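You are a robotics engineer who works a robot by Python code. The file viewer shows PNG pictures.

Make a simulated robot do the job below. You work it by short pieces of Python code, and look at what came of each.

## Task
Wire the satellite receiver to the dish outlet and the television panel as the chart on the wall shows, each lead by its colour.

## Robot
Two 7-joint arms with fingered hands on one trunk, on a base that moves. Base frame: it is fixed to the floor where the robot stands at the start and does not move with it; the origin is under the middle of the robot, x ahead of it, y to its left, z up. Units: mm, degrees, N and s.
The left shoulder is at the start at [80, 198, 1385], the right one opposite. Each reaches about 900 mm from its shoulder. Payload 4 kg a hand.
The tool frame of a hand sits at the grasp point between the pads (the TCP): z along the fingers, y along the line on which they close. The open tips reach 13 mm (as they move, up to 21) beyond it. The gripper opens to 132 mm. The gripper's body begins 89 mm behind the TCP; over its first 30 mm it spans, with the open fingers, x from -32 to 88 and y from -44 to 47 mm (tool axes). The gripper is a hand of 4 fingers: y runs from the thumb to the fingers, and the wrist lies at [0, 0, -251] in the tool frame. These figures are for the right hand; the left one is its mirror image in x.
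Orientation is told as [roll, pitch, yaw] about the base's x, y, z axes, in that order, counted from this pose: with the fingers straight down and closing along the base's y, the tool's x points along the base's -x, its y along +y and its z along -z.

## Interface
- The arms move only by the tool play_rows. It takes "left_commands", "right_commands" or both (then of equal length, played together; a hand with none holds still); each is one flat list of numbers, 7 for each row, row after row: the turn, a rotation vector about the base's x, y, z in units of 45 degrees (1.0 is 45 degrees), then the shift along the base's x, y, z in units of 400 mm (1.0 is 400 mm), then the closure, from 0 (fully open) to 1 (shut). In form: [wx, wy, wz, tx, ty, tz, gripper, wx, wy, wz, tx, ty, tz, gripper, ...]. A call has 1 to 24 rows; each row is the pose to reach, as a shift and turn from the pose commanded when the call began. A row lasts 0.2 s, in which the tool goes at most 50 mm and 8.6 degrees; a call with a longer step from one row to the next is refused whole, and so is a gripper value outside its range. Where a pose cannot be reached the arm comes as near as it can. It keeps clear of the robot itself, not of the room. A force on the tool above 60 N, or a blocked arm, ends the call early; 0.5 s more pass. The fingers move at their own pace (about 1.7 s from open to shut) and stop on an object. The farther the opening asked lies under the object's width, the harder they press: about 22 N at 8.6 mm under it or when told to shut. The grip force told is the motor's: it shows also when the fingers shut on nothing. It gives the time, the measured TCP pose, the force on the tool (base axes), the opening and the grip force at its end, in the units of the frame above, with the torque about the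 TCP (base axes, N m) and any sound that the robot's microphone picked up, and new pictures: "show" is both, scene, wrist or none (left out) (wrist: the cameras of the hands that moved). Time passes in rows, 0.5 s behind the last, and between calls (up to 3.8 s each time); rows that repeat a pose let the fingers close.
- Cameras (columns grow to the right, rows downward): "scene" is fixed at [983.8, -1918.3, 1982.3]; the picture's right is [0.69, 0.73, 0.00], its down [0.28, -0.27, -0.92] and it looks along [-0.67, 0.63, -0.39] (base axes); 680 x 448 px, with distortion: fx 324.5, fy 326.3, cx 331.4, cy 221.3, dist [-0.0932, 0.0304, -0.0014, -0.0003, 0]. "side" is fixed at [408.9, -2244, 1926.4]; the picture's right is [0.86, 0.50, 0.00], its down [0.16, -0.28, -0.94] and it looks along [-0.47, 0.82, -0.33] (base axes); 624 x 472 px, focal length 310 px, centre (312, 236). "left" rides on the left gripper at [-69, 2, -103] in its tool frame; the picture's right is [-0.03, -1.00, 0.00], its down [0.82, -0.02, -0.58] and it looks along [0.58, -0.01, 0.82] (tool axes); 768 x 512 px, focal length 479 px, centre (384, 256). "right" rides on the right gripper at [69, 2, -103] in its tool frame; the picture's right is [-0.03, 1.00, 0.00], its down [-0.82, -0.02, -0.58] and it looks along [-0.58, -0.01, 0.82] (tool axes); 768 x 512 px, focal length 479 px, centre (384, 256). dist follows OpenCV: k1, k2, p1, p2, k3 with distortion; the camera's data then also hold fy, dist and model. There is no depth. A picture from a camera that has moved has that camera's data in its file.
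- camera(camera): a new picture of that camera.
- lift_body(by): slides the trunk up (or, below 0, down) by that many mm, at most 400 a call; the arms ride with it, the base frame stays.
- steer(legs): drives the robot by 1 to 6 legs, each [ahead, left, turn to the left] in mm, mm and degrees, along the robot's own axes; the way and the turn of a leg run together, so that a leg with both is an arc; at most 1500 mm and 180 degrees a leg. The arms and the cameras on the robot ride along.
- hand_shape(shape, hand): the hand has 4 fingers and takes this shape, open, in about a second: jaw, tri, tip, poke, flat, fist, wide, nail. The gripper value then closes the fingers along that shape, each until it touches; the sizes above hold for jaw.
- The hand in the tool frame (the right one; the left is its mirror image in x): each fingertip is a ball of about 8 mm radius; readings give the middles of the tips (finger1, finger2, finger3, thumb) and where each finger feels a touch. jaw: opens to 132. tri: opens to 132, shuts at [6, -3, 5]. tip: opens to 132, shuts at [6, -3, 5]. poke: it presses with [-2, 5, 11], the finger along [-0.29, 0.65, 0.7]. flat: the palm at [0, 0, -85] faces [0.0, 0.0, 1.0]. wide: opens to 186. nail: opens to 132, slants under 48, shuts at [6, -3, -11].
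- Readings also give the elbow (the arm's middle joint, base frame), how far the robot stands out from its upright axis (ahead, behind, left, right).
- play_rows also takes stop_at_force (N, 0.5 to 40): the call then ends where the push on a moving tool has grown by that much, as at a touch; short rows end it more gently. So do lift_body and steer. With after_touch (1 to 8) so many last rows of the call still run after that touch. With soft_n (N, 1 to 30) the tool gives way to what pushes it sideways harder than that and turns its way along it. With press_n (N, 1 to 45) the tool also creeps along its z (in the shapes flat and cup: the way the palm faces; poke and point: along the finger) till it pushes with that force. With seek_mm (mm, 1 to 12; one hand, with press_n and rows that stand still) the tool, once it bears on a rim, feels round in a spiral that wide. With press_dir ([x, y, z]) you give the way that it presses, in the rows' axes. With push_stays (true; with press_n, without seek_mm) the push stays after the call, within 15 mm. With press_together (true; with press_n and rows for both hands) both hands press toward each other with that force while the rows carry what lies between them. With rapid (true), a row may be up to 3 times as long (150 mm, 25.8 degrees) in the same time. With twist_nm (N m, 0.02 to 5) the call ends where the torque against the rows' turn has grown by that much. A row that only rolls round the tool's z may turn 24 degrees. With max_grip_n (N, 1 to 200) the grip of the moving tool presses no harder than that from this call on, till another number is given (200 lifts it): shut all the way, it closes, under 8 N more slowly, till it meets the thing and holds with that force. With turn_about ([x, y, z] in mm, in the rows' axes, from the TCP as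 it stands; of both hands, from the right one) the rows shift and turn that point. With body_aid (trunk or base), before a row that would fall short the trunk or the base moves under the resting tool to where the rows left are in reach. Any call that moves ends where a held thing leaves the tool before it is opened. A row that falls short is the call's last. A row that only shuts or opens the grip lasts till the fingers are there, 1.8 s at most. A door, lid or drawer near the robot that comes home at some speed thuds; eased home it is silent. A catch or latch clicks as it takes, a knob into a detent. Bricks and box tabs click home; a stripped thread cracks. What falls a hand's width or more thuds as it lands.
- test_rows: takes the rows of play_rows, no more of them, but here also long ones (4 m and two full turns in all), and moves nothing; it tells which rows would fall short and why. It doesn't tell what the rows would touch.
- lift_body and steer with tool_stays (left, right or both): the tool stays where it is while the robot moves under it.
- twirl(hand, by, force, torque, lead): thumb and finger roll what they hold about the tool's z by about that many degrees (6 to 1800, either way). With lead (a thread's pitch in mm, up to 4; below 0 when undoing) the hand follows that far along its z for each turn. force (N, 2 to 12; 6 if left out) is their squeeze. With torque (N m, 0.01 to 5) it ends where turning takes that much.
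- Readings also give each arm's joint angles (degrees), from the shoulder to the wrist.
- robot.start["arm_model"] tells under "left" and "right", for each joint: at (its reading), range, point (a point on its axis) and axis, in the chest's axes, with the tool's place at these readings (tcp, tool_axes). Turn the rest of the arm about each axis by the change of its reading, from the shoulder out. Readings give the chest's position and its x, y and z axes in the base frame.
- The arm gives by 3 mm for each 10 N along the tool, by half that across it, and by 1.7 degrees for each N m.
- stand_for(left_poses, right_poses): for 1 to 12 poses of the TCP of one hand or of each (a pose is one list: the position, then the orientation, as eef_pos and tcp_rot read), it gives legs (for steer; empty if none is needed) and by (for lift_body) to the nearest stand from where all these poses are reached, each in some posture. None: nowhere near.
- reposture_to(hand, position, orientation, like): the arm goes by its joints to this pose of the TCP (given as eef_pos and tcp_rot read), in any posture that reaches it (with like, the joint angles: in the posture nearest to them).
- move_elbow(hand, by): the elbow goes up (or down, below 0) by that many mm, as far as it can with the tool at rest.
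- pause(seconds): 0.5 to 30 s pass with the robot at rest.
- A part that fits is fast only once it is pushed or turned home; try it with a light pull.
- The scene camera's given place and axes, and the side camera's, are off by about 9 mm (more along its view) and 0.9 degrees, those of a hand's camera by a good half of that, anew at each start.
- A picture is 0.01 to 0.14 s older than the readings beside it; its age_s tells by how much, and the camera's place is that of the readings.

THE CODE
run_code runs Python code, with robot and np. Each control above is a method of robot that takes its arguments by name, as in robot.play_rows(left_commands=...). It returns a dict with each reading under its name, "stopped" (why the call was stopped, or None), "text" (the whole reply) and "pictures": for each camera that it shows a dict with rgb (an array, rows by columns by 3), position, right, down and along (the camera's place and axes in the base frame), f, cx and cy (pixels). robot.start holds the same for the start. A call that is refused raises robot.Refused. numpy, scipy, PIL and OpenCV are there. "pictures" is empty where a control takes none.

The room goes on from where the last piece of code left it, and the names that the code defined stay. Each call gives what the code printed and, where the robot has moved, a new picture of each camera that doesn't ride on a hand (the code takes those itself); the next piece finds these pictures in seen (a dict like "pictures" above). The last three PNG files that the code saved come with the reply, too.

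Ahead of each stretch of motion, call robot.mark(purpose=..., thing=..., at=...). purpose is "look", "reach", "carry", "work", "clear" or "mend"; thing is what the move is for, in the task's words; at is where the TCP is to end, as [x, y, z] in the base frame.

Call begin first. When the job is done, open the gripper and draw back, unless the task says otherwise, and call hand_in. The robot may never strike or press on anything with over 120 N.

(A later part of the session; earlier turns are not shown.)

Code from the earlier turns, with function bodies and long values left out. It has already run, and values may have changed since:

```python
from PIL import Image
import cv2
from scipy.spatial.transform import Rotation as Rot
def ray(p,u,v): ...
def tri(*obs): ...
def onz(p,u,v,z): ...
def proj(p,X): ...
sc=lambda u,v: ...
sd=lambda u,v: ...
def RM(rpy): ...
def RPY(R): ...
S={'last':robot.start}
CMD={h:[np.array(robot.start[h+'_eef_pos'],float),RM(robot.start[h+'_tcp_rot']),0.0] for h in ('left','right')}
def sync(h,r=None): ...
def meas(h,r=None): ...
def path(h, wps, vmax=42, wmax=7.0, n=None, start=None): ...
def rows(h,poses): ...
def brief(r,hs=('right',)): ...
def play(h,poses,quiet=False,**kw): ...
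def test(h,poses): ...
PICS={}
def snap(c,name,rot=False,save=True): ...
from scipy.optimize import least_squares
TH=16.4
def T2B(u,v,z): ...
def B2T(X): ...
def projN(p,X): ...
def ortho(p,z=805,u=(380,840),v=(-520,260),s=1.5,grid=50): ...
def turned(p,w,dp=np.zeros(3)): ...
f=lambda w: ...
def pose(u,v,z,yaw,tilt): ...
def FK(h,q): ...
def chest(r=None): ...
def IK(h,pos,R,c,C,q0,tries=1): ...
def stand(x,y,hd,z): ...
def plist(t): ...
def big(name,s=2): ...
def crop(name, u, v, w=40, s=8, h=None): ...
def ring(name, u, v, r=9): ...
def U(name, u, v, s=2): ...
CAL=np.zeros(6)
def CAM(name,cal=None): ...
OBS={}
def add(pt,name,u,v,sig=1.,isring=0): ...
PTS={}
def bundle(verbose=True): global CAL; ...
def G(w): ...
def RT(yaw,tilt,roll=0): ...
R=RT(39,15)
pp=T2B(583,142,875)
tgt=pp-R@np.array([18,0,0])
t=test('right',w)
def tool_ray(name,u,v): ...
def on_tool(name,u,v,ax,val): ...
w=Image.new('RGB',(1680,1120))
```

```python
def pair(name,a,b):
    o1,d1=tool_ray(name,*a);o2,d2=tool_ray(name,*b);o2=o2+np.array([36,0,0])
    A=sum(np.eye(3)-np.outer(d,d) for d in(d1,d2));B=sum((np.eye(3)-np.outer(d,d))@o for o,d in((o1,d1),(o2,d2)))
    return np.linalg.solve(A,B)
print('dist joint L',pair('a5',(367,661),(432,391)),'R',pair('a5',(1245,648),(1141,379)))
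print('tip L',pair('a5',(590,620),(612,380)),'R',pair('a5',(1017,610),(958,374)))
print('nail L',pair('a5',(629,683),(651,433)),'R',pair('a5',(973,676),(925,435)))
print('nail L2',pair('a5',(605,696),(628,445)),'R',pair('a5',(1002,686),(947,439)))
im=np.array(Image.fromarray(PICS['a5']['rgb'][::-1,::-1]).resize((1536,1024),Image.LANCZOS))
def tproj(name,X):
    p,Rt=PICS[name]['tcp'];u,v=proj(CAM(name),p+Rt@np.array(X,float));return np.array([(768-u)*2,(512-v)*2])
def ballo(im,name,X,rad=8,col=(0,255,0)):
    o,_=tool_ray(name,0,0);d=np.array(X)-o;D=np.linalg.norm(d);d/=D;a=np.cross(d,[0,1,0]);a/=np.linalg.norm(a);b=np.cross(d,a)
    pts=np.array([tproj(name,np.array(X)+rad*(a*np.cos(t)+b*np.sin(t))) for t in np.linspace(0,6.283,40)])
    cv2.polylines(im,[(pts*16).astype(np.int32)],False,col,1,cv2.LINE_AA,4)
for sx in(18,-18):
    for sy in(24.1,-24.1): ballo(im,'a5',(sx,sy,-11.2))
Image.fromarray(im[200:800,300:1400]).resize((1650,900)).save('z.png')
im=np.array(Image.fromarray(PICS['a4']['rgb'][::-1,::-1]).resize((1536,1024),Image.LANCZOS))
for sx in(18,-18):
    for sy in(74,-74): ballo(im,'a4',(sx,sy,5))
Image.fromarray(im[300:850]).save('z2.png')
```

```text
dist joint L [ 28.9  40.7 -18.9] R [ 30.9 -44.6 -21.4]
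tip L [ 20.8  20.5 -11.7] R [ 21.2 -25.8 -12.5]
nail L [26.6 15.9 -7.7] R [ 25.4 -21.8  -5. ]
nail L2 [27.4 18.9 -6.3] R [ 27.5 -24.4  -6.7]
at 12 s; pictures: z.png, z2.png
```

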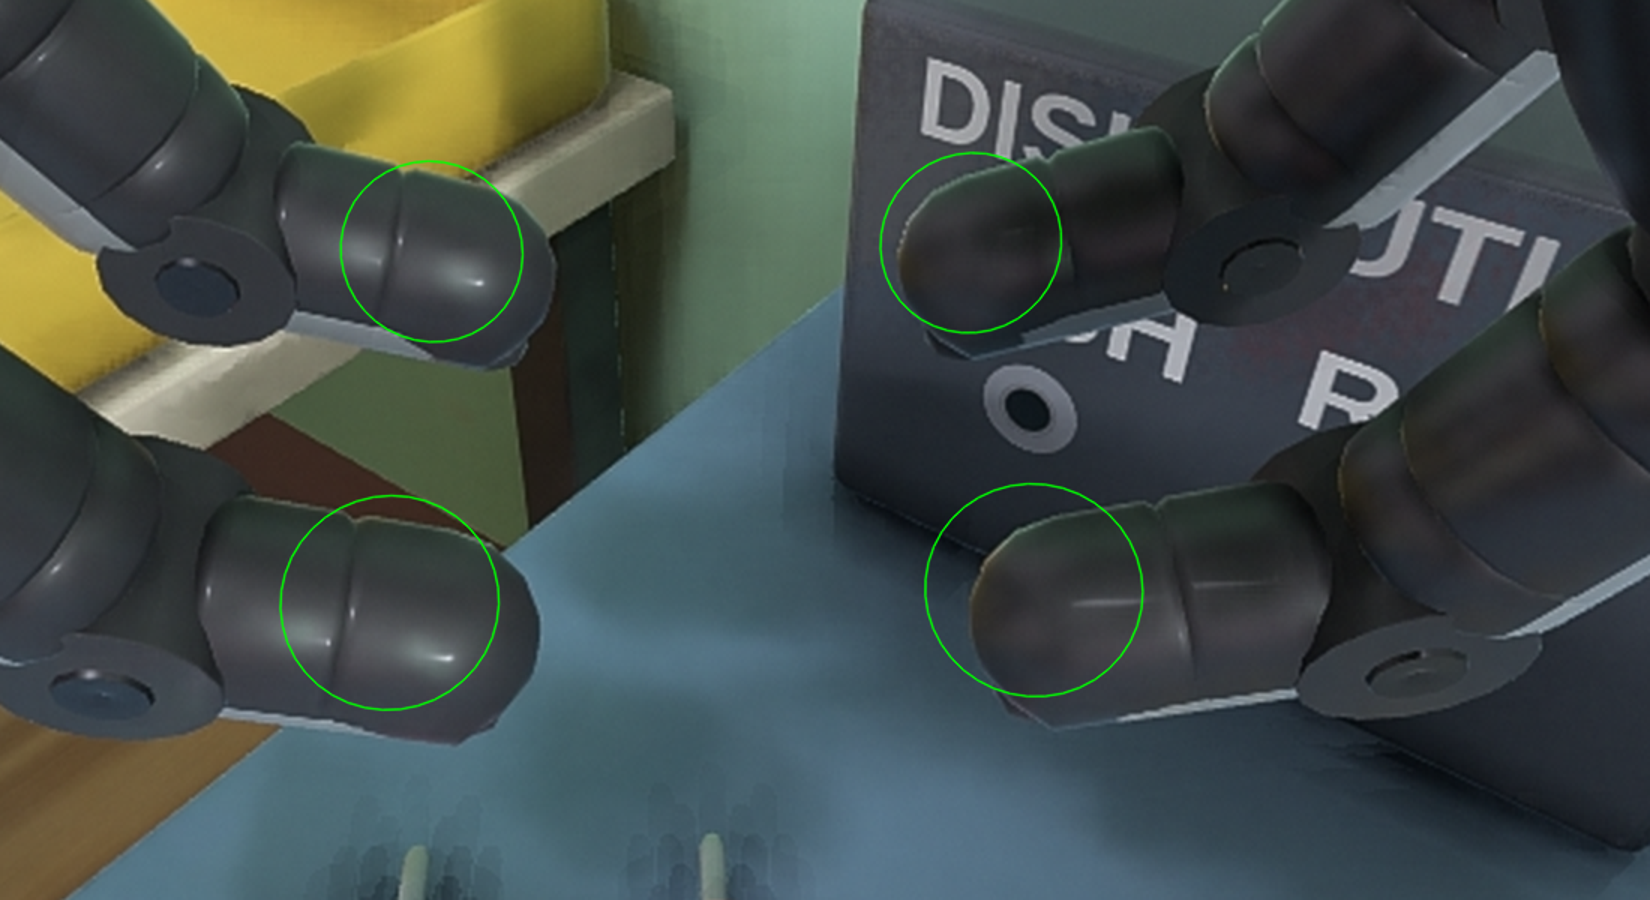

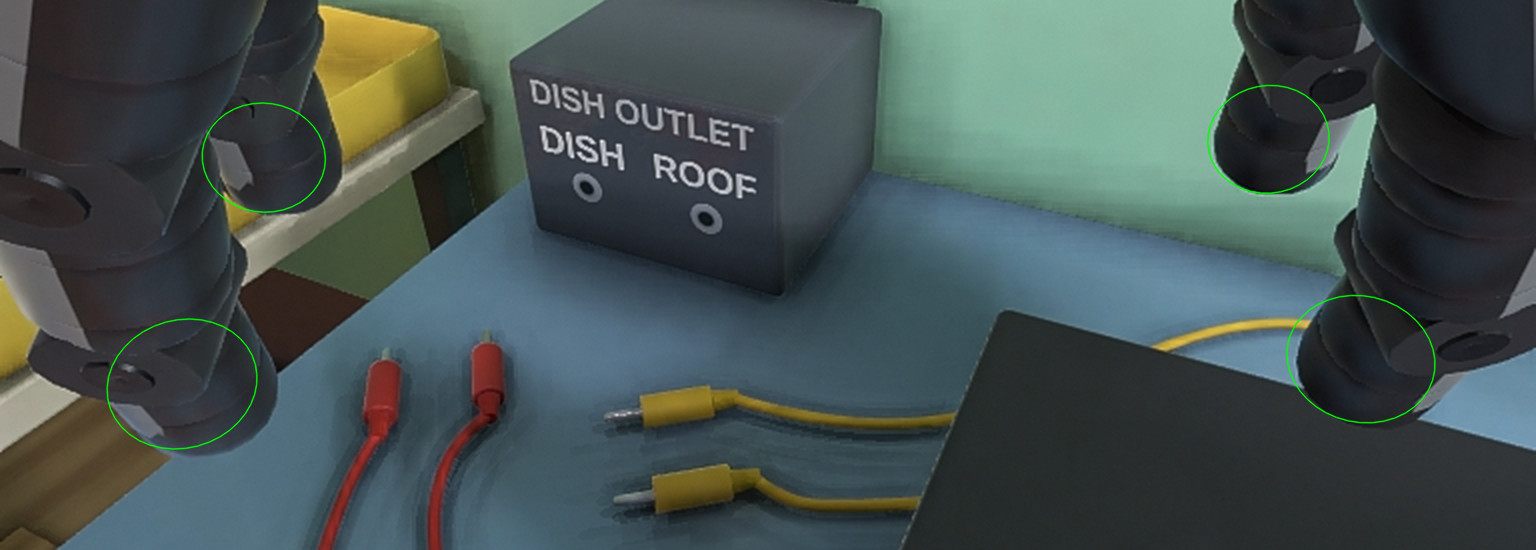

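```python
TIPOBS=[]
for X,d in [((18,24.1,-11.2),(27,8)),((18,-24.1,-11.2),(30,10)),((-18,24.1,-11.2),(21,7)),((-18,-24.1,-11.2),(13,7))]: TIPOBS.append(('a5',np.array(X),tproj('a5',X)+d))
for X,d in [((18,74,5),(20,6)),((-18,74,5),(16,2)),((-18,-74,5),(7,0)),((18,-74,5),(10,5))]: TIPOBS.append(('a4',np.array(X),tproj('a4',X)+d))
def bundle(verbose=True):
    global CAL
    ks=[k for k in OBS if len(OBS[k])>1];ns=sorted({n for k in ks for n in OBS[k]})
    X0=np.concatenate([tri(*[U(n,u,v) for n,(u,v,s) in OBS[k].items()])[0] for k in ks])
    def f(x):
        cal=x[:6];e=x[6:6+6*len(ns)].reshape(-1,6);X=x[6+6*len(ns):].reshape(-1,3)
        cams={n:turned(CAM(n,cal),np.radians(e[i,3:]),e[i,:3]) for i,n in enumerate(ns)}
        o=[cal[:3]/3,cal[3:]/.4,(e[:,:3]/.3).ravel(),(e[:,3:]/.1).ravel()]
        for k,Xk in zip(ks,X):
            for n,(u,v,s) in OBS[k].items(): o.append((proj(cams[n],Xk)-np.array([768-u/2,512-v/2]))/s)
        for n,Xt,uv in TIPOBS:
            p,Rt=PICS[n]['tcp'];o.append((proj(CAM(n,cal),p+Rt@Xt)-np.array([768-uv[0]/2,512-uv[1]/2]))/2.5)
        return np.concatenate(o)
    s=least_squares(f,np.r_[CAL,np.zeros(6*len(ns)),X0],loss='soft_l1',f_scale=2)
    CAL=s.x[:6];cov=np.linalg.inv(s.jac.T@s.jac)
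    print('CAL',np.round(CAL,2).tolist(),'sd',np.round(np.sqrt(np.diag(cov))[:6],2).tolist(),'rms',round(np.sqrt(np.mean(s.fun**2)),2))
    for k,Xk in zip(ks,s.x[6+6*len(ns):].reshape(-1,3)):
        PTS[k]=Xk
        if verbose is True or (verbose and k in verbose): print(k,B2T(Xk))
bundle()
c8=lambda u,v:((295+(u-800)/8)*2,(325+v/8)*2)
for nm,q in [('y2',[(1048,507),(1352,455),(1375,597),(1066,655),(892,600),(1480,497)]),('y1',[(1000,185),(1277,141),(1297,268),(1018,310),(855,268),(1392,180)])]:
    q=np.array([c8(*a) for a in q]);f_=onz(*U('a4',*(q[0]+q[3])/2),807);r_=onz(*U('a4',*(q[1]+q[2])/2),807);t_=onz(*U('a4',*q[4]),807);e_=onz(*U('a4',*q[5]),807)
    o,d1=ray(*U('a4',*q[0]));_,d2=ray(*U('a4',*q[3]))
    print(nm,'L',np.linalg.norm(f_-r_),'pin',np.linalg.norm(t_-f_),'relief',np.linalg.norm(e_-r_),'D',np.linalg.norm(d1-d2)*np.linalg.norm(f_-o),B2T(f_),B2T(r_),B2T(t_))
crop('a5',335,440,110,7,72).save('z.png')
```

```text
CAL [1.78, 3.04, -1.83, 0.03, 0.12, -0.1] sd [0.52, 0.43, 0.53, 0.13, 0.18, 0.16] rms 0.34
tvS [ 682.6 -373.1  831.5]
oD [680.2 161.2 835.5]
oR [680.5 101.8 834.9]
recBL [605.1 -34.1 888.1]
recFL [488.9 -33.4 886.3]
recBR [ 606.4 -312.3  885.5]
recFR [ 488.6 -310.9  885.6]
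oBR [682.6  67.7 803. ]
oTR [688.5  71.9 884.8]
oTBR [806.2  70.7 886. ]
chBL [798.4  41.7 940.8]
sndTL [ 794.7   28.3 1004.6]
sndBL [800.1  29.6 960.1]
redL [ 801.4 -104.9  981. ]
redR [ 802.4 -231.   980. ]
yelL [ 804.4 -104.  1047.9]
yelR [ 800.  -230.4 1048.5]
y1tip [584.7  93.8 810.1]
y2tip [558.3  74.1 804.9]
oTL [684.6 196.2 887.9]
oBL [681.7 194.6 803.4]
r1tip [609.2 166.6 805.7]
r2tip [584.6 196.9 804.9]
bin [779.4 329.3 839.8]
y2 L 25.896981754182782 pin 13.586270673534463 relief 10.262440448729182 D 11.931477999396336 [563.9  61.7 807. ] [579.6  41.1 807. ] [556.6  73.1 807. ]
y1 L 25.678158452515895 pin 13.935067341346246 relief 10.114004684929714 D 11.333621578862573 [595.1  84.9 807. ] [610.4  64.3 807. ] [587.1  96.4 807. ]
at 12 s; pictures: z.png
```

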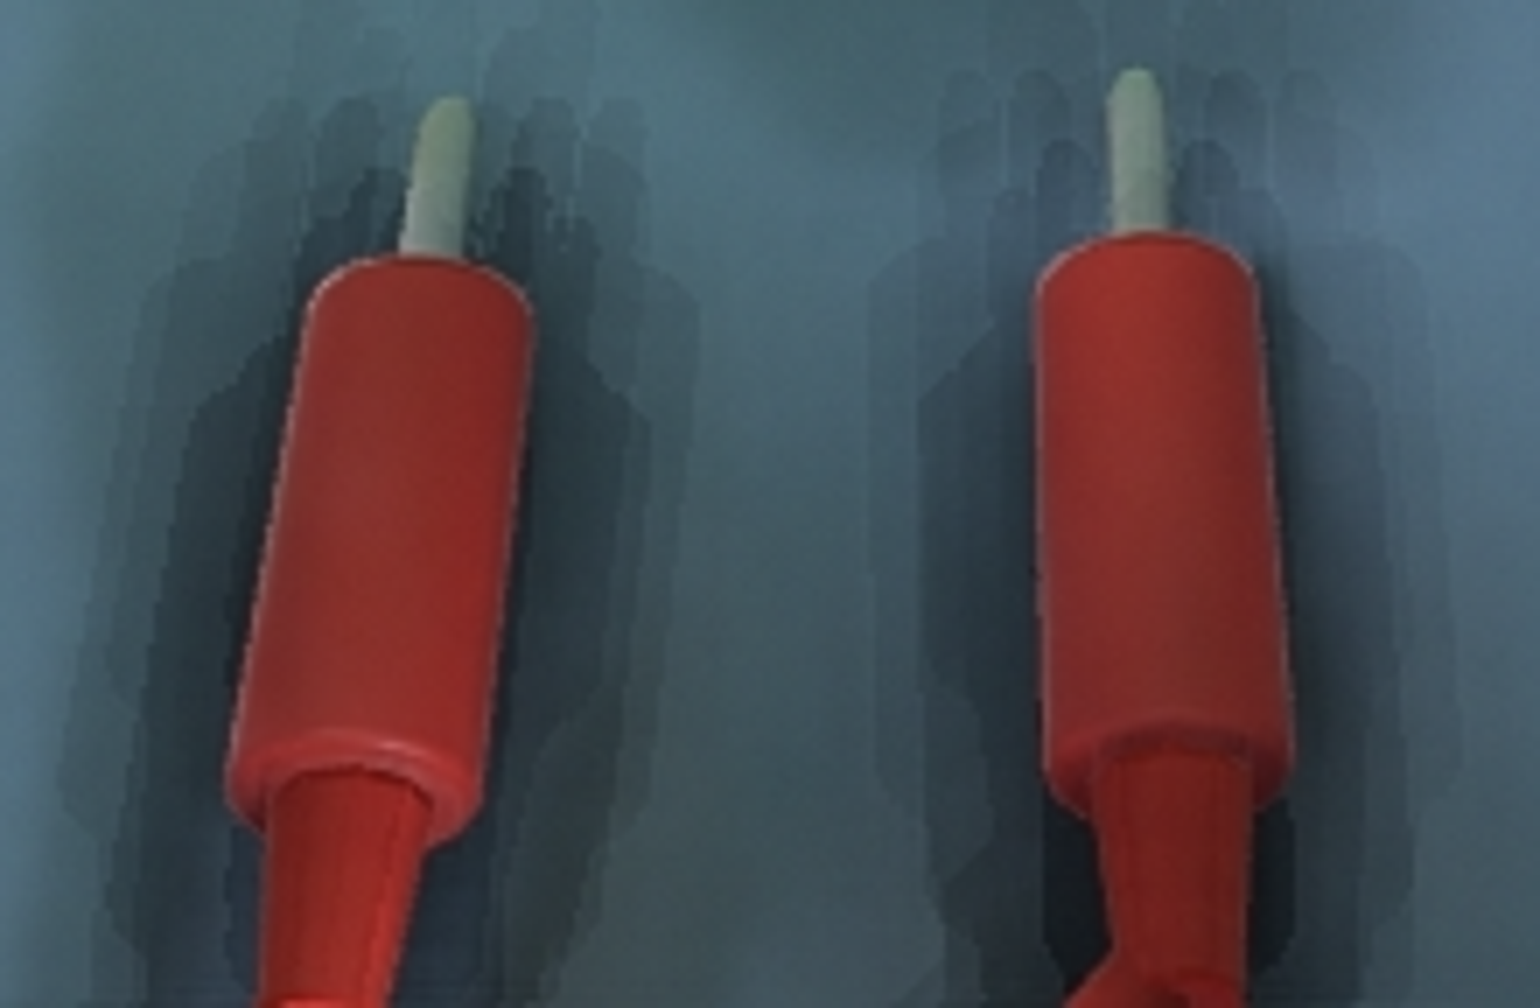

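```python
from scipy.ndimage import map_coordinates,gaussian_filter
DIM=dict(D=11.7,L=26.,Lp=14.,d=3.5)
def axis(yaw,pit): 
    y=np.radians(yaw+TH);p=np.radians(pit);return np.array([np.cos(y)*np.cos(p),np.sin(y)*np.cos(p),np.sin(p)])
def outline(cam,x,dim=None):
    # x: u,v,z of the body's front centre, yaw (table), pitch (tip up +). returns 3D points, 3D outward normals, part
    dim=dim or DIM
    F=T2B(*x[:3]);a=axis(x[3],x[4]);w=cam['position']-F;wa=w@a;wp=w-a*wa;dist=np.linalg.norm(wp);e1=wp/dist;e2=np.cross(a,e1)
    Ps=[];Ns=[];part=[]
    def side(r,ss,k):
        c=r/dist;s=np.sqrt(1-c*c)
        for sg in(1,-1):
            n=e1*c+e2*s*sg
            for t in ss: Ps.append(F+a*t+n*r);Ns.append(n);part.append(k)
    R_=dim['D']/2
    side(R_,np.linspace(-dim['L']+1.5,-1.5,12),0)
    side(dim['d']/2,np.linspace(5,dim['Lp']-4,5),1)
    for th in np.radians([-70,-55,-40,-28,28,40,55,70]):
        n=e1*np.cos(th)+e2*np.sin(th);Ps.append(F+n*R_);Ns.append(n*.0+a*np.cos(th)+e2*np.sin(th)*.7);part.append(2)
    for o in(-.4,0,.4):
        Ps.append(F+a*(dim['Lp'])+e2*o+e1*.8);Ns.append(a);part.append(3)
    for th in np.radians([-50,-25,0,25,50]):
        n=e1*np.cos(th)+e2*np.sin(th);Ps.append(F-a*dim['L']+n*R_);Ns.append(-a*np.cos(th)+e2*np.sin(th)*.3);part.append(4)
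    return np.array(Ps),np.array(Ns),np.array(part)
def fitplug(names,x0,sig,rng=(7,4,2.5),use=(0,1,2,3),freedim=False,skip=None,verbose=True):
    x=np.array(x0,float);x0=x.copy();dim=dict(DIM)
    ims={n:gaussian_filter(PICS[n]['rgb'].astype(float),(.6,.6,0)) for n in names}
    for rg in rng:
        data=[]
        for n in names:
            cam=CAM(n);Ps,Ns,pt=outline(cam,x,dim);p=projN(cam,Ps);nn=projN(cam,Ps+Ns*.1)-p;nn/=np.linalg.norm(nn,axis=1)[:,None]
            ts=np.arange(-rg-.5,rg+.51,.25);q=p[:,None]+nn[:,None]*ts[None,:,None]
            val=np.stack([map_coordinates(ims[n][...,c],[q[...,1]-.5,q[...,0]-.5],order=1,mode='nearest') for c in range(3)],-1)
            g=np.linalg.norm(val[:,4:]-val[:,:-4],axis=2);tt=ts[2:-2];g=g*np.exp(-.5*(tt/(rg*1.3))**2)
            k=g.argmax(1);ok=(g.max(1)>4)&np.isin(pt,use)&(p[:,0]>2)&(p[:,0]<766)&(p[:,1]>2)&(p[:,1]<510)
            if skip is not None: ok&=~skip(Ps,pt,x)
            data.append((cam,ok,p+nn*tt[k][:,None],nn))
        def f(y):
            dm=dict(dim,D=y[5],Lp=y[6]) if freedim else dim
            o=[(y[:5]-x0)/np.array(sig)]
            for cam,ok,tg,nn in data:
                Ps,_,_=outline(cam,y[:5],dm);o.append((((projN(cam,Ps)-tg)*nn).sum(1)/.6)[ok])
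            return np.concatenate(o)
        s=least_squares(f,np.r_[x,dim['D'],dim['Lp']] if freedim else x,loss='soft_l1');x=s.x[:5]
        if freedim: dim=dict(dim,D=s.x[5],Lp=s.x[6])
    if verbose: print('plug',np.round(x,1),'tip',B2T(T2B(*x[:3])+axis(x[3],x[4])*dim['Lp']),'rms',round(np.sqrt(np.mean(s.fun**2)),2),dim if freedim else '')
    return x
def showplug(name,xs,w=70,s=6,extra=()):
    cam=CAM(name);xs=np.atleast_2d(xs);c=np.mean([proj(cam,T2B(*x[:3])-axis(x[3],x[4])*6) for x in xs],0);u,v=int(768-c[0]),int(512-c[1])
    im=np.array(crop(name,u,v,w,s))
    for x in xs:
        for p in projN(cam,outline(cam,x)[0]):
            cv2.circle(im,(int((768-p[0]-(u-w))*s),int((512-p[1]-(v-w))*s)),2,(0,255,0),-1)
    for X in extra:
        p=proj(cam,X);cv2.drawMarker(im,(int((768-p[0]-(u-w))*s),int((512-p[1]-(v-w))*s)),(0,255,255),0,14,1)
    return im
xr1=fitplug(['a4','a5'],[597,157,807,39.5,0],[5,5,3,5,.5],freedim=True)
xr2=fitplug(['a4','a5'],[573,186,807,39.5,0],[5,5,3,5,.5],freedim=True)
Image.fromarray(np.hstack([showplug('a5',[xr1,xr2],w=90,s=5),showplug('a4',[xr1,xr2],w=50,s=9)])).save('z.png')
```

```text
plug [597.3 156.9 806.6  39.6  -0.1] tip [608.2 165.9 806.5] rms 0.97 {'D': np.float64(11.9358126339688), 'L': 26.0, 'Lp': np.float64(14.199185640142776), 'd': 3.5}
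plug [574.2 188.2 804.4  39.4  -0.1] tip [584.6 196.7 804.4] rms 1.23 {'D': np.float64(12.151311980627284), 'L': 26.0, 'Lp': np.float64(13.427561851863215), 'd': 3.5}
at 12 s; pictures: z.png
```

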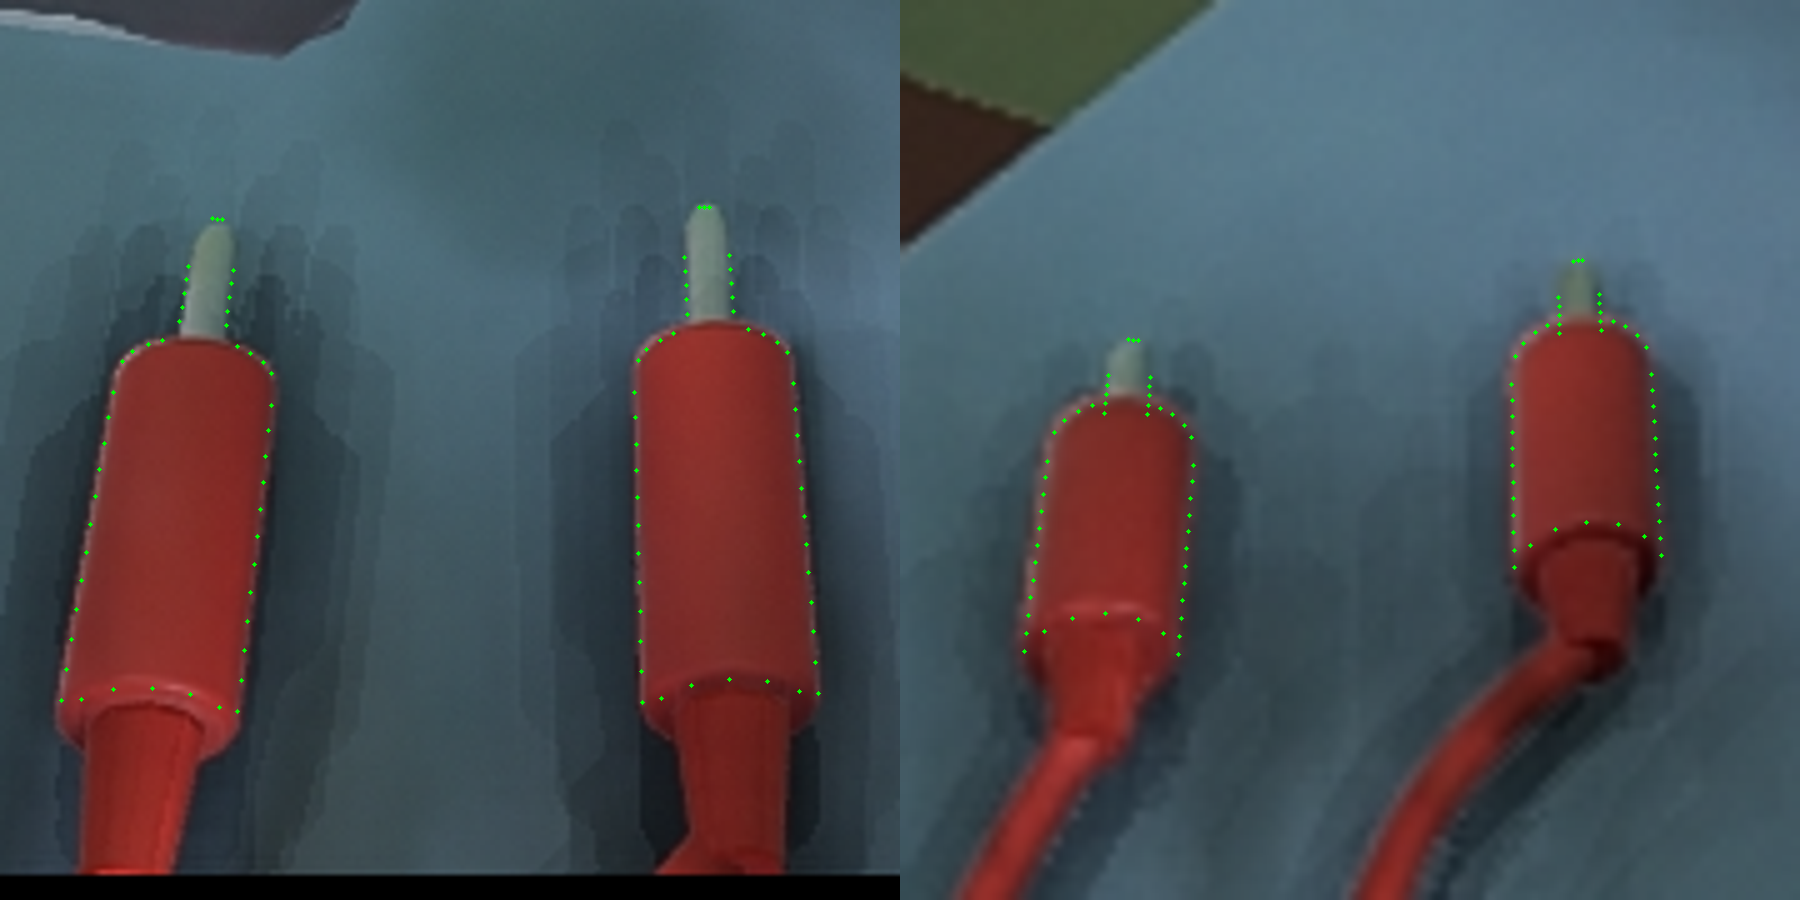

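```python
DIM.update(D=12.,Lp=14.)
BACK=16.5
def grasp_tcp(x,z,back=BACK):
    R=RT(x[3],0);p=T2B(*x[:3])-axis(x[3],0)*back;p[2]=z
    return p-R@np.array([-18,0,0]),R
tgt,R=grasp_tcp(xr1,845)
robot.mark(purpose='reach',thing='red lead',at=[float(x) for x in grasp_tcp(xr1,814)[0]])
r=robot.hand_shape(shape='jaw',hand='right');S['last']=r;CMD['right'][2]=0.
brief(r)
w=path('right',[(tgt,R,G(22))],n=8)
t=test('right',w)
if 'every row' in t['text']:
    r=play('right',w);print(r['right_fingertips'])
    snap('right','a6');big('a6')
```

```text
t 13.2 stopped None
right pos [528.6, 315.2, 880.8] rot [0.2, -15.0, 55.1] F [0.6, 1.0, -0.4] T [0.02, -0.03, 0.0] w 129.1 g 0.0 q [-38.4, 14.4, 24.2, 78.2, 135.4, 125.9, 45.0] elb [307.0, 18.3, 1024.3]
every row is in reach
right fingertips at the last pose, as now bent (base frame): [[437.0, 317.0, 840.0], [457.0, 347.0, 840.0], [579.0, 265.0, 841.0], [558.0, 235.0, 840.0]]
t 16.0 stopped None
right pos [509.3, 290.5, 846.5] rot [0.0, -0.1, 55.6] F [-0.1, 0.1, 0.0] T [-0.04, 0.0, -0.03] w 20.9 g 0.0 q [-38.6, 19.0, 24.6, 65.4, 126.9, 138.3, 36.2] elb [319.9, 34.9, 1036.9]
[[18.0, 18.0, 5.1], [-17.7, 18.4, 4.3], [-17.8, -17.9, 5.3], [17.7, -19.6, 5.4]]
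at 16 s; pictures: scene, side, a6.png
```

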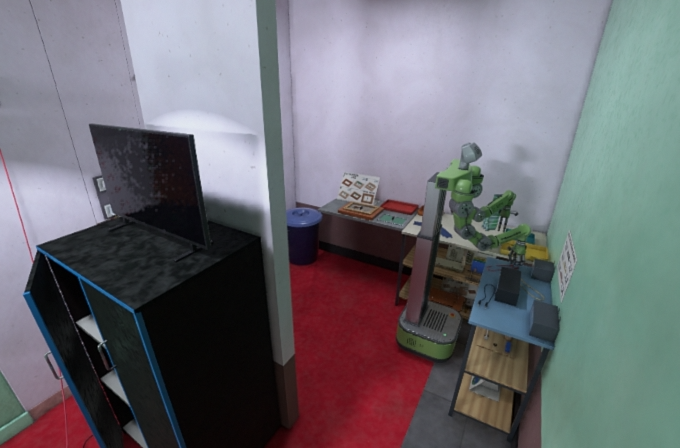

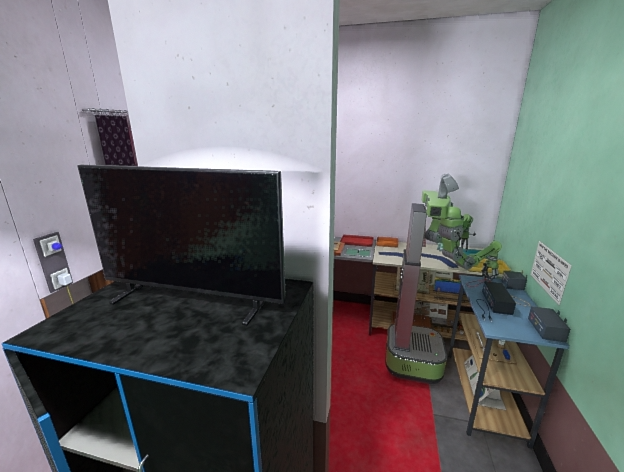

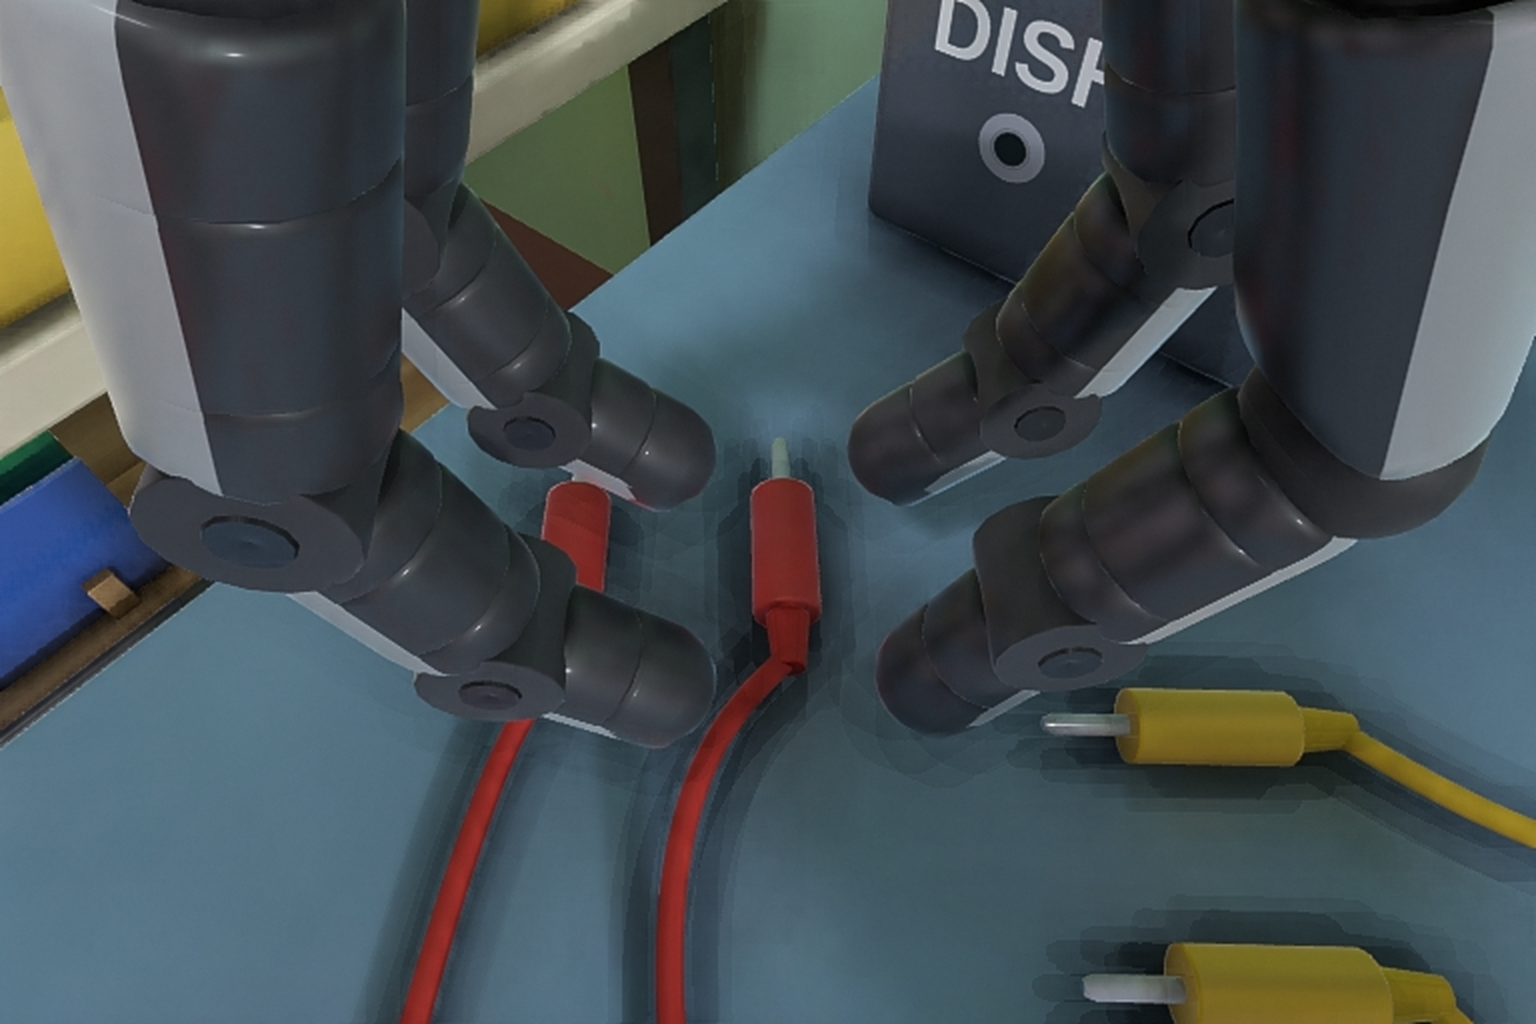

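```python
add('oD','a6',1011,148,isring=19);add('oBL','a6',869,208)
add('r1tip','a6',780,437);add('y1tip','a6',1041,723);add('y2tip','a6',1083,988)
for sx,sy,uv in [(18,18.5,(650,681)),(18,-18.5,(942,672)),(-18,18.5,(661,455)),(-18,-18.5,(901,450))]:
    print(tproj('a6',(sx,sy,5)),uv);TIPOBS.append(('a6',np.array([sx,sy,5.]),np.array(uv,float)))
bundle(['oD','oBL','oBR','r1tip','y1tip','y2tip'])
xr1=fitplug(['a4','a5','a6'],xr1,[5,5,3,5,.5])
xr1=fitplug(['a6'],xr1,[5,5,.3,5,.3])
xy1=fitplug(['a4','a6'],[595,85,807,127,0],[5,5,3,5,.5])
xy2=fitplug(['a4'],[564,62,xy1[2],127,0],[5,5,.1,5,.5])
print('pair',pair('a6',(490,694),(530,433)))
Image.fromarray(np.hstack([showplug('a6',[xr1],w=75,s=6),showplug('a6',[xy1],w=75,s=6)])).save('z.png')
print(grasp_tcp(xr1,814)[0],meas('right')[0],CMD['right'][0])
```

```text
oD a6 1012.0 147.2 [28.2 33.6]
[651.8 668.9] (650, 681)
[944.5 663.1] (942, 672)
[663.6 446.6] (661, 455)
[913.6 442.3] (901, 450)
CAL [1.51, 2.88, -2.28, 0.05, 0.17, -0.09] sd [0.49, 0.37, 0.48, 0.12, 0.17, 0.16] rms 0.47
oD [680.8 161.3 834.8]
oBR [682.6  67.5 802.9]
y1tip [588.   96.4 805.8]
y2tip [556.9  73.  806.5]
oBL [681.7 194.3 803.5]
r1tip [609.2 166.3 805.9]
plug [597.6 156.8 806.3  39.5  -0.3] tip [608.4 165.7 806.2] rms 0.96 
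plug [597.4 156.7 806.3  39.6  -0.5] tip [608.2 165.6 806.1] rms 0.55 
plug [595.3  85.  806.8 126.8  -0. ] tip [586.9  96.2 806.8] rms 1.65 
plug [564.8  61.9 806.8 125.5  -0.2] tip [556.7  73.3 806.7] rms 0.83 
pair [ 28.   33.5 -11.1]
[509.6 290.3 814. ] [509.3 290.5 846.5] [509.4 290.5 845. ]
at 16 s; pictures: z.png
```

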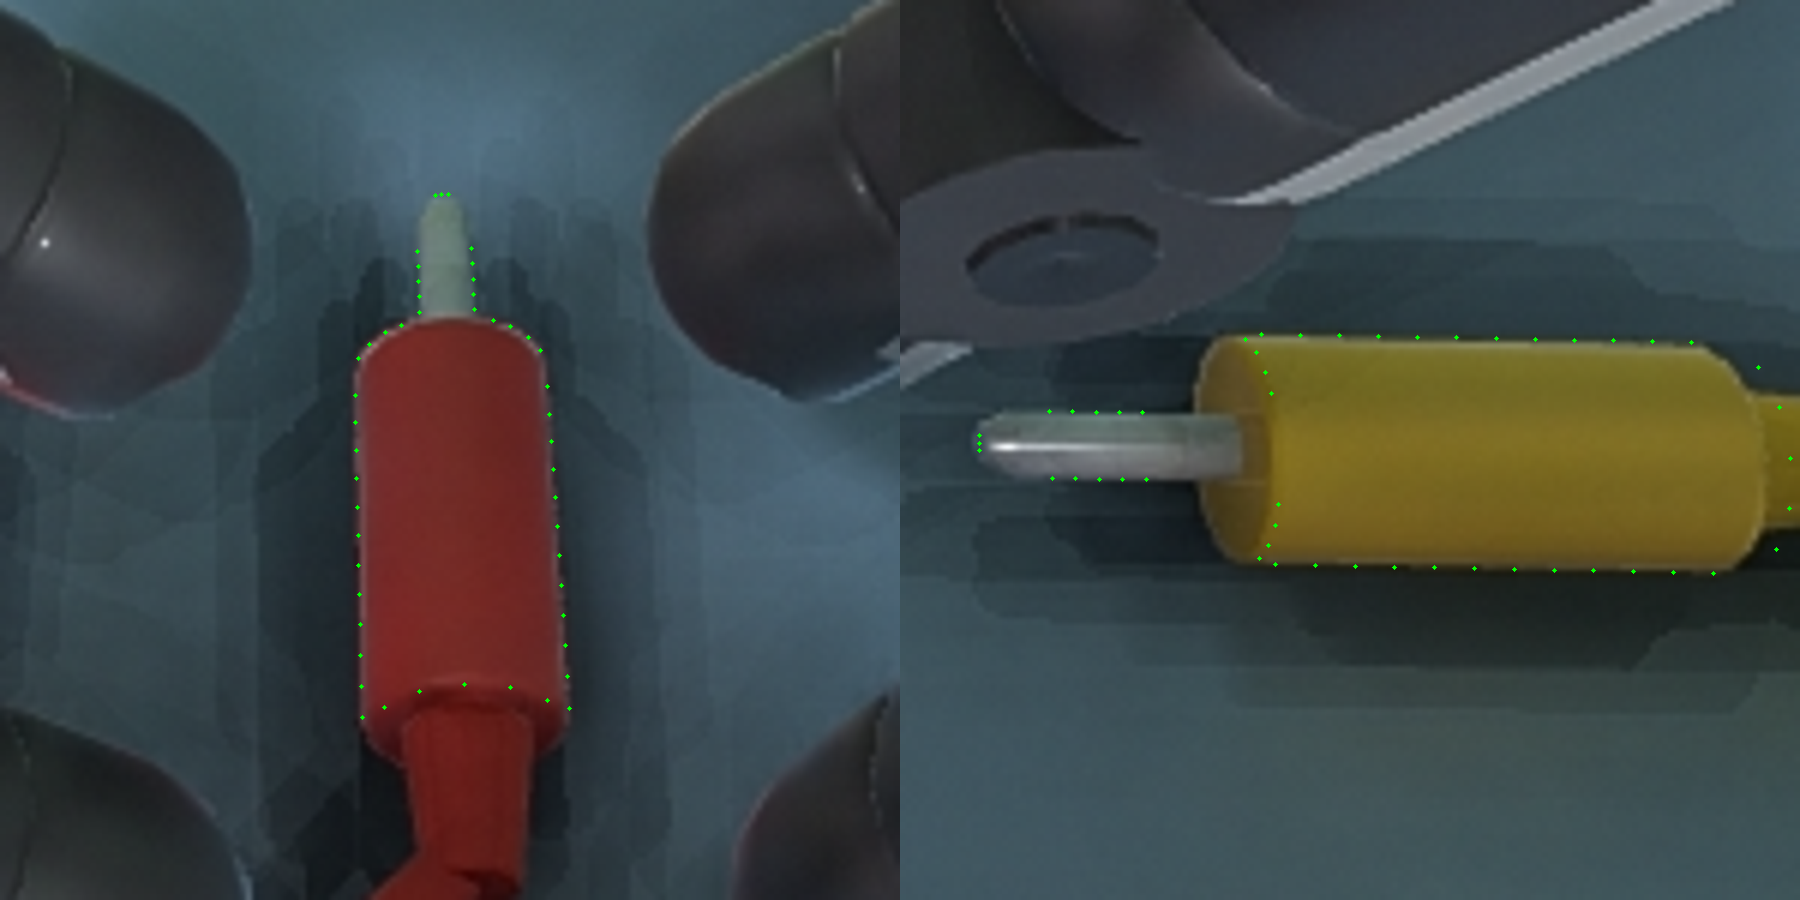

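```python
sync('right')
tg,R=grasp_tcp(xr1,814)
g=G(22)
zs=[840,832,825,820,817.5,816,815,814,813,812,811,810,809]
r=play('right',[(np.r_[tg[:2],z],R,g) for z in zs],stop_at_force=3)
print(r['text'])
snap('right','a7');big('a7')
```

```text
t 18.9 stopped stopped in row 10 (right hand): the force on the tool changed by as much as was asked; the commanded pose now lies on the row's line, as far along as the tool got
right pos [509.7, 291.3, 815.1] rot [0.2, -0.1, 56.2] F [-0.6, 0.3, 1.3] T [-0.01, 0.03, 0.0] w 21.8 g 0.1 q [-38.5, 20.4, 19.6, 64.5, 132.3, 130.5, 41.1] elb [319.2, 37.3, 1033.4]
clock: 18.9
left_eef_pos: [279.5, 611.9, 944.7]
left_tcp_rot: [0.0, 0.1, 16.2]
left_ft_force: [0.0, 0.8, 0.0]
left_torque: [-0.01, -0.01, -0.06]
left_width: 132.2
left_gripper_force: 0.1
left_shape: jaw
left_fingertips: [[-17.9, 73.9, 5.6], [17.9, 73.5, 4.6], [18.6, -74.1, 4.6], [-18.1, -73.2, 5.7]]
left_joint angles: [48.4, -22.2, 82.2, 58.6, 106.2, 164.1, 147.5]
left_elbow: [139.5, 348.2, 1087.1]
right_eef_pos: [509.7, 291.3, 815.1]
right_tcp_rot: [0.2, -0.1, 56.2]
right_ft_force: [-0.6, 0.3, 1.3]
right_torque: [-0.01, 0.03, 0.0]
right_width: 21.8
right_gripper_force: 0.1
right_shape: jaw
right_fingertips: [[18.4, 19.6, 4.7], [-17.2, 18.5, 5.2], [-17.8, -19.2, 5.7], [17.7, -19.6, 5.4]]
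right_joint angles: [-38.5, 20.4, 19.6, 64.5, 132.3, 130.5, 41.1]
right_elbow: [319.2, 37.3, 1033.4]
right joints allow a turn about the tool's z of: [130.0, -220.0]
trunk travel left (down, up): [-704.0, 136.0]
robot x, y, heading: [75.3, 41.4, 16.2]
stands out: [546.0, 274.0, 571.0, 291.0]
chest position: [93.8, 52.2, 1296.7]
chest axes: [[0.9604, 0.2783, -0.016], [-0.2783, 0.9605, -0.0014], [0.015, 0.0058, 0.9999]]
stopped in row 10 (right hand): the force on the tool changed by as much as was asked; the commanded pose now lies on the row's line, as far along as the tool got
at 19 s; pictures: scene, side, a7.png
```

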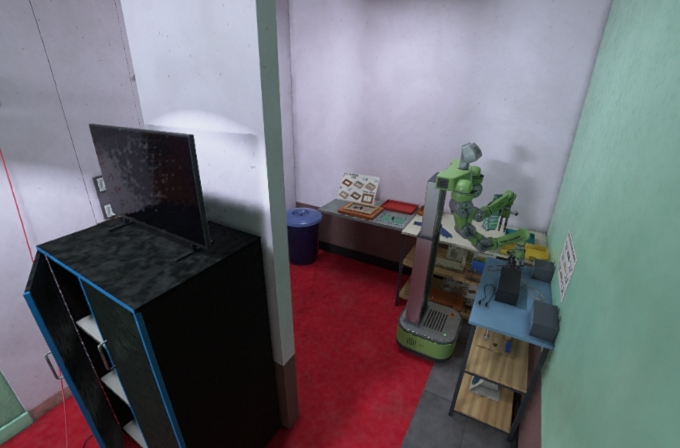

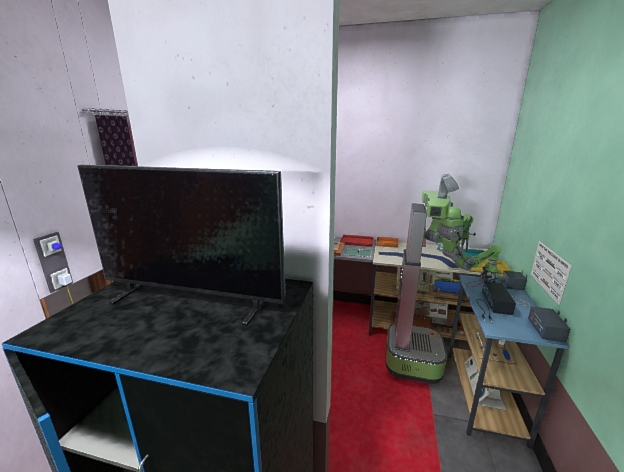

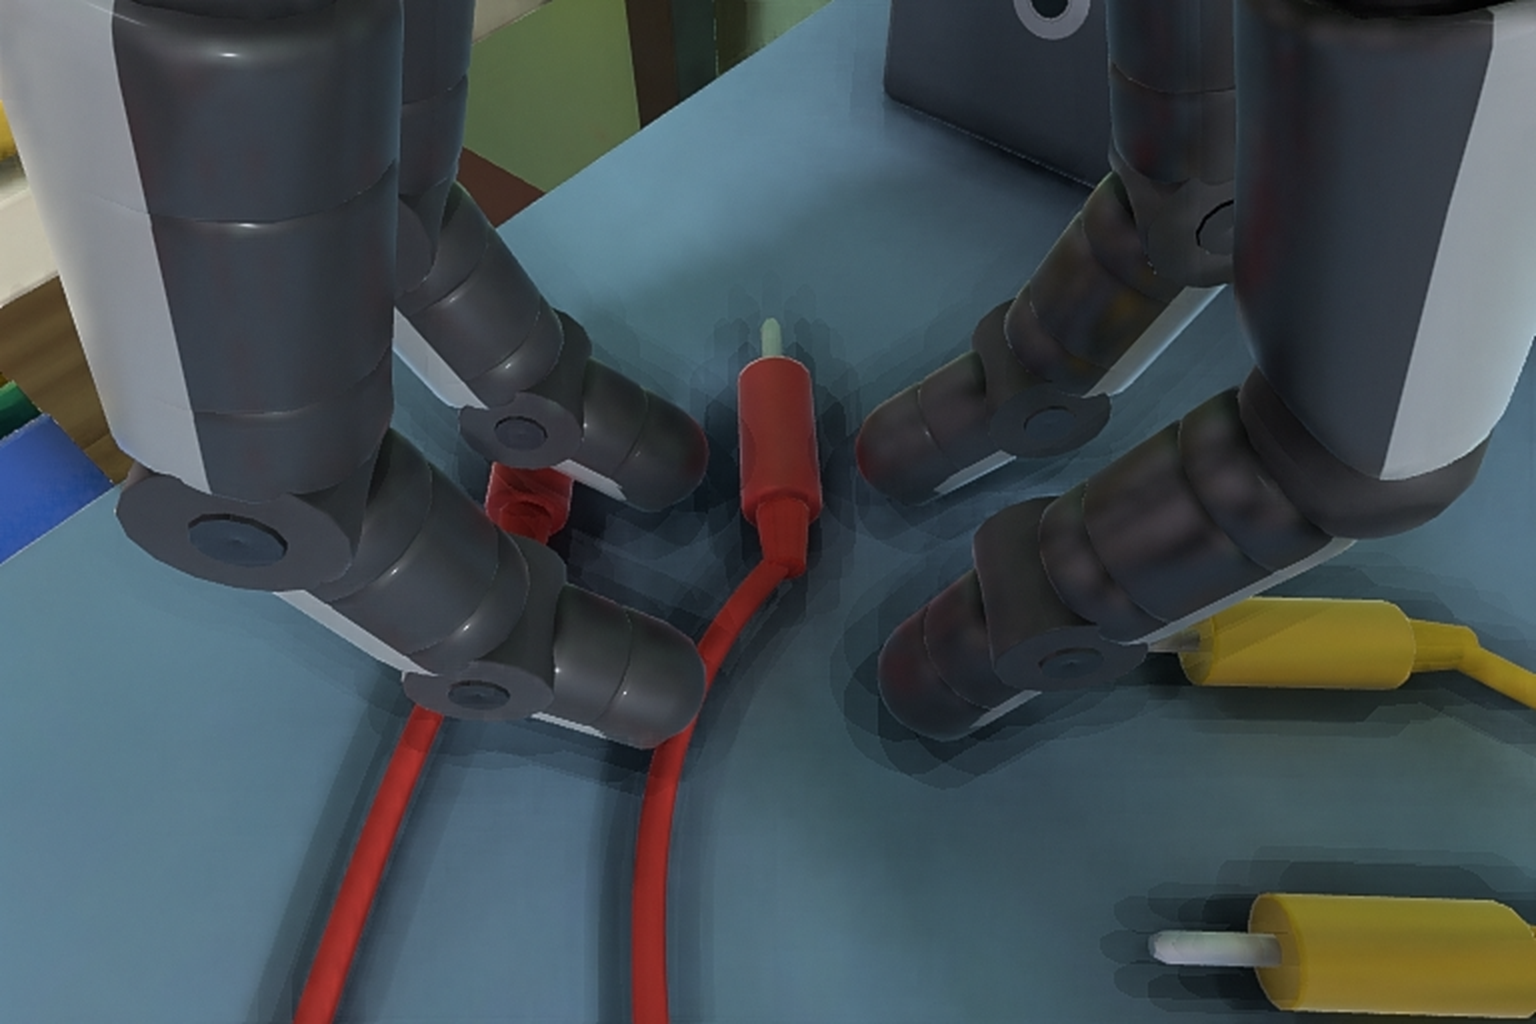

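```python
def intool(name,x):
    p,Rt=PICS[name]['tcp'];F=Rt.T@(T2B(*x[:3])-p);a=Rt.T@axis(x[3],x[4])
    return F,a
x7=fitplug(['a7'],xr1,[3,3,1,3,.5]);F,a=intool('a7',x7);print(F,np.round(a,3).tolist())
p,R,_=CMD['right']
r=play('right',[(p,R,1.0)]*3,press_n=2)
sync('right');print(r['right_fingertips']);print([l for l in r['text'].split('\n') if 'touch' in l or 'press' in l])
snap('right','a8');big('a8')
x8=fitplug(['a8'],x7,[3,3,2,5,5],use=(0,1,2,3,4));F,a=intool('a8',x8);print(F,np.round(a,3).tolist())
Image.fromarray(showplug('a8',[x8],w=75,s=6)).save('z.png')
```

```text
plug [596.8 157.8 806.1  40.8  -0.6] tip [607.4 167.  805.9] rms 0.82 
[-33.9   0.7   9.1] [-1.0, 0.018, 0.012]
t 20.8 stopped None
right pos [508.7, 291.1, 816.3] rot [0.2, -0.1, 56.2] F [-1.6, -0.3, 5.5] T [0.04, -0.08, -0.02] w 0.1 g 14.0 q [-38.5, 20.5, 19.6, 64.5, 132.2, 130.7, 41.0] elb [316.7, 34.8, 1032.2]
[[18.0, 7.9, 6.6], [-18.3, 6.6, 3.9], [-18.6, -11.1, 3.9], [18.1, -0.7, 4.9]]
['right_touch: [-, [-19.1, 3.0, 7.2], [-17.8, -7.4, 7.2], -]']
plug [596.2 159.8 808.2  45.4  -2.6] tip [606.  169.8 807.6] rms 1.62 
[-35.5   1.9   8.1] [-0.994, 0.097, 0.048]
at 21 s; pictures: scene, side, a8.png, z.png
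```

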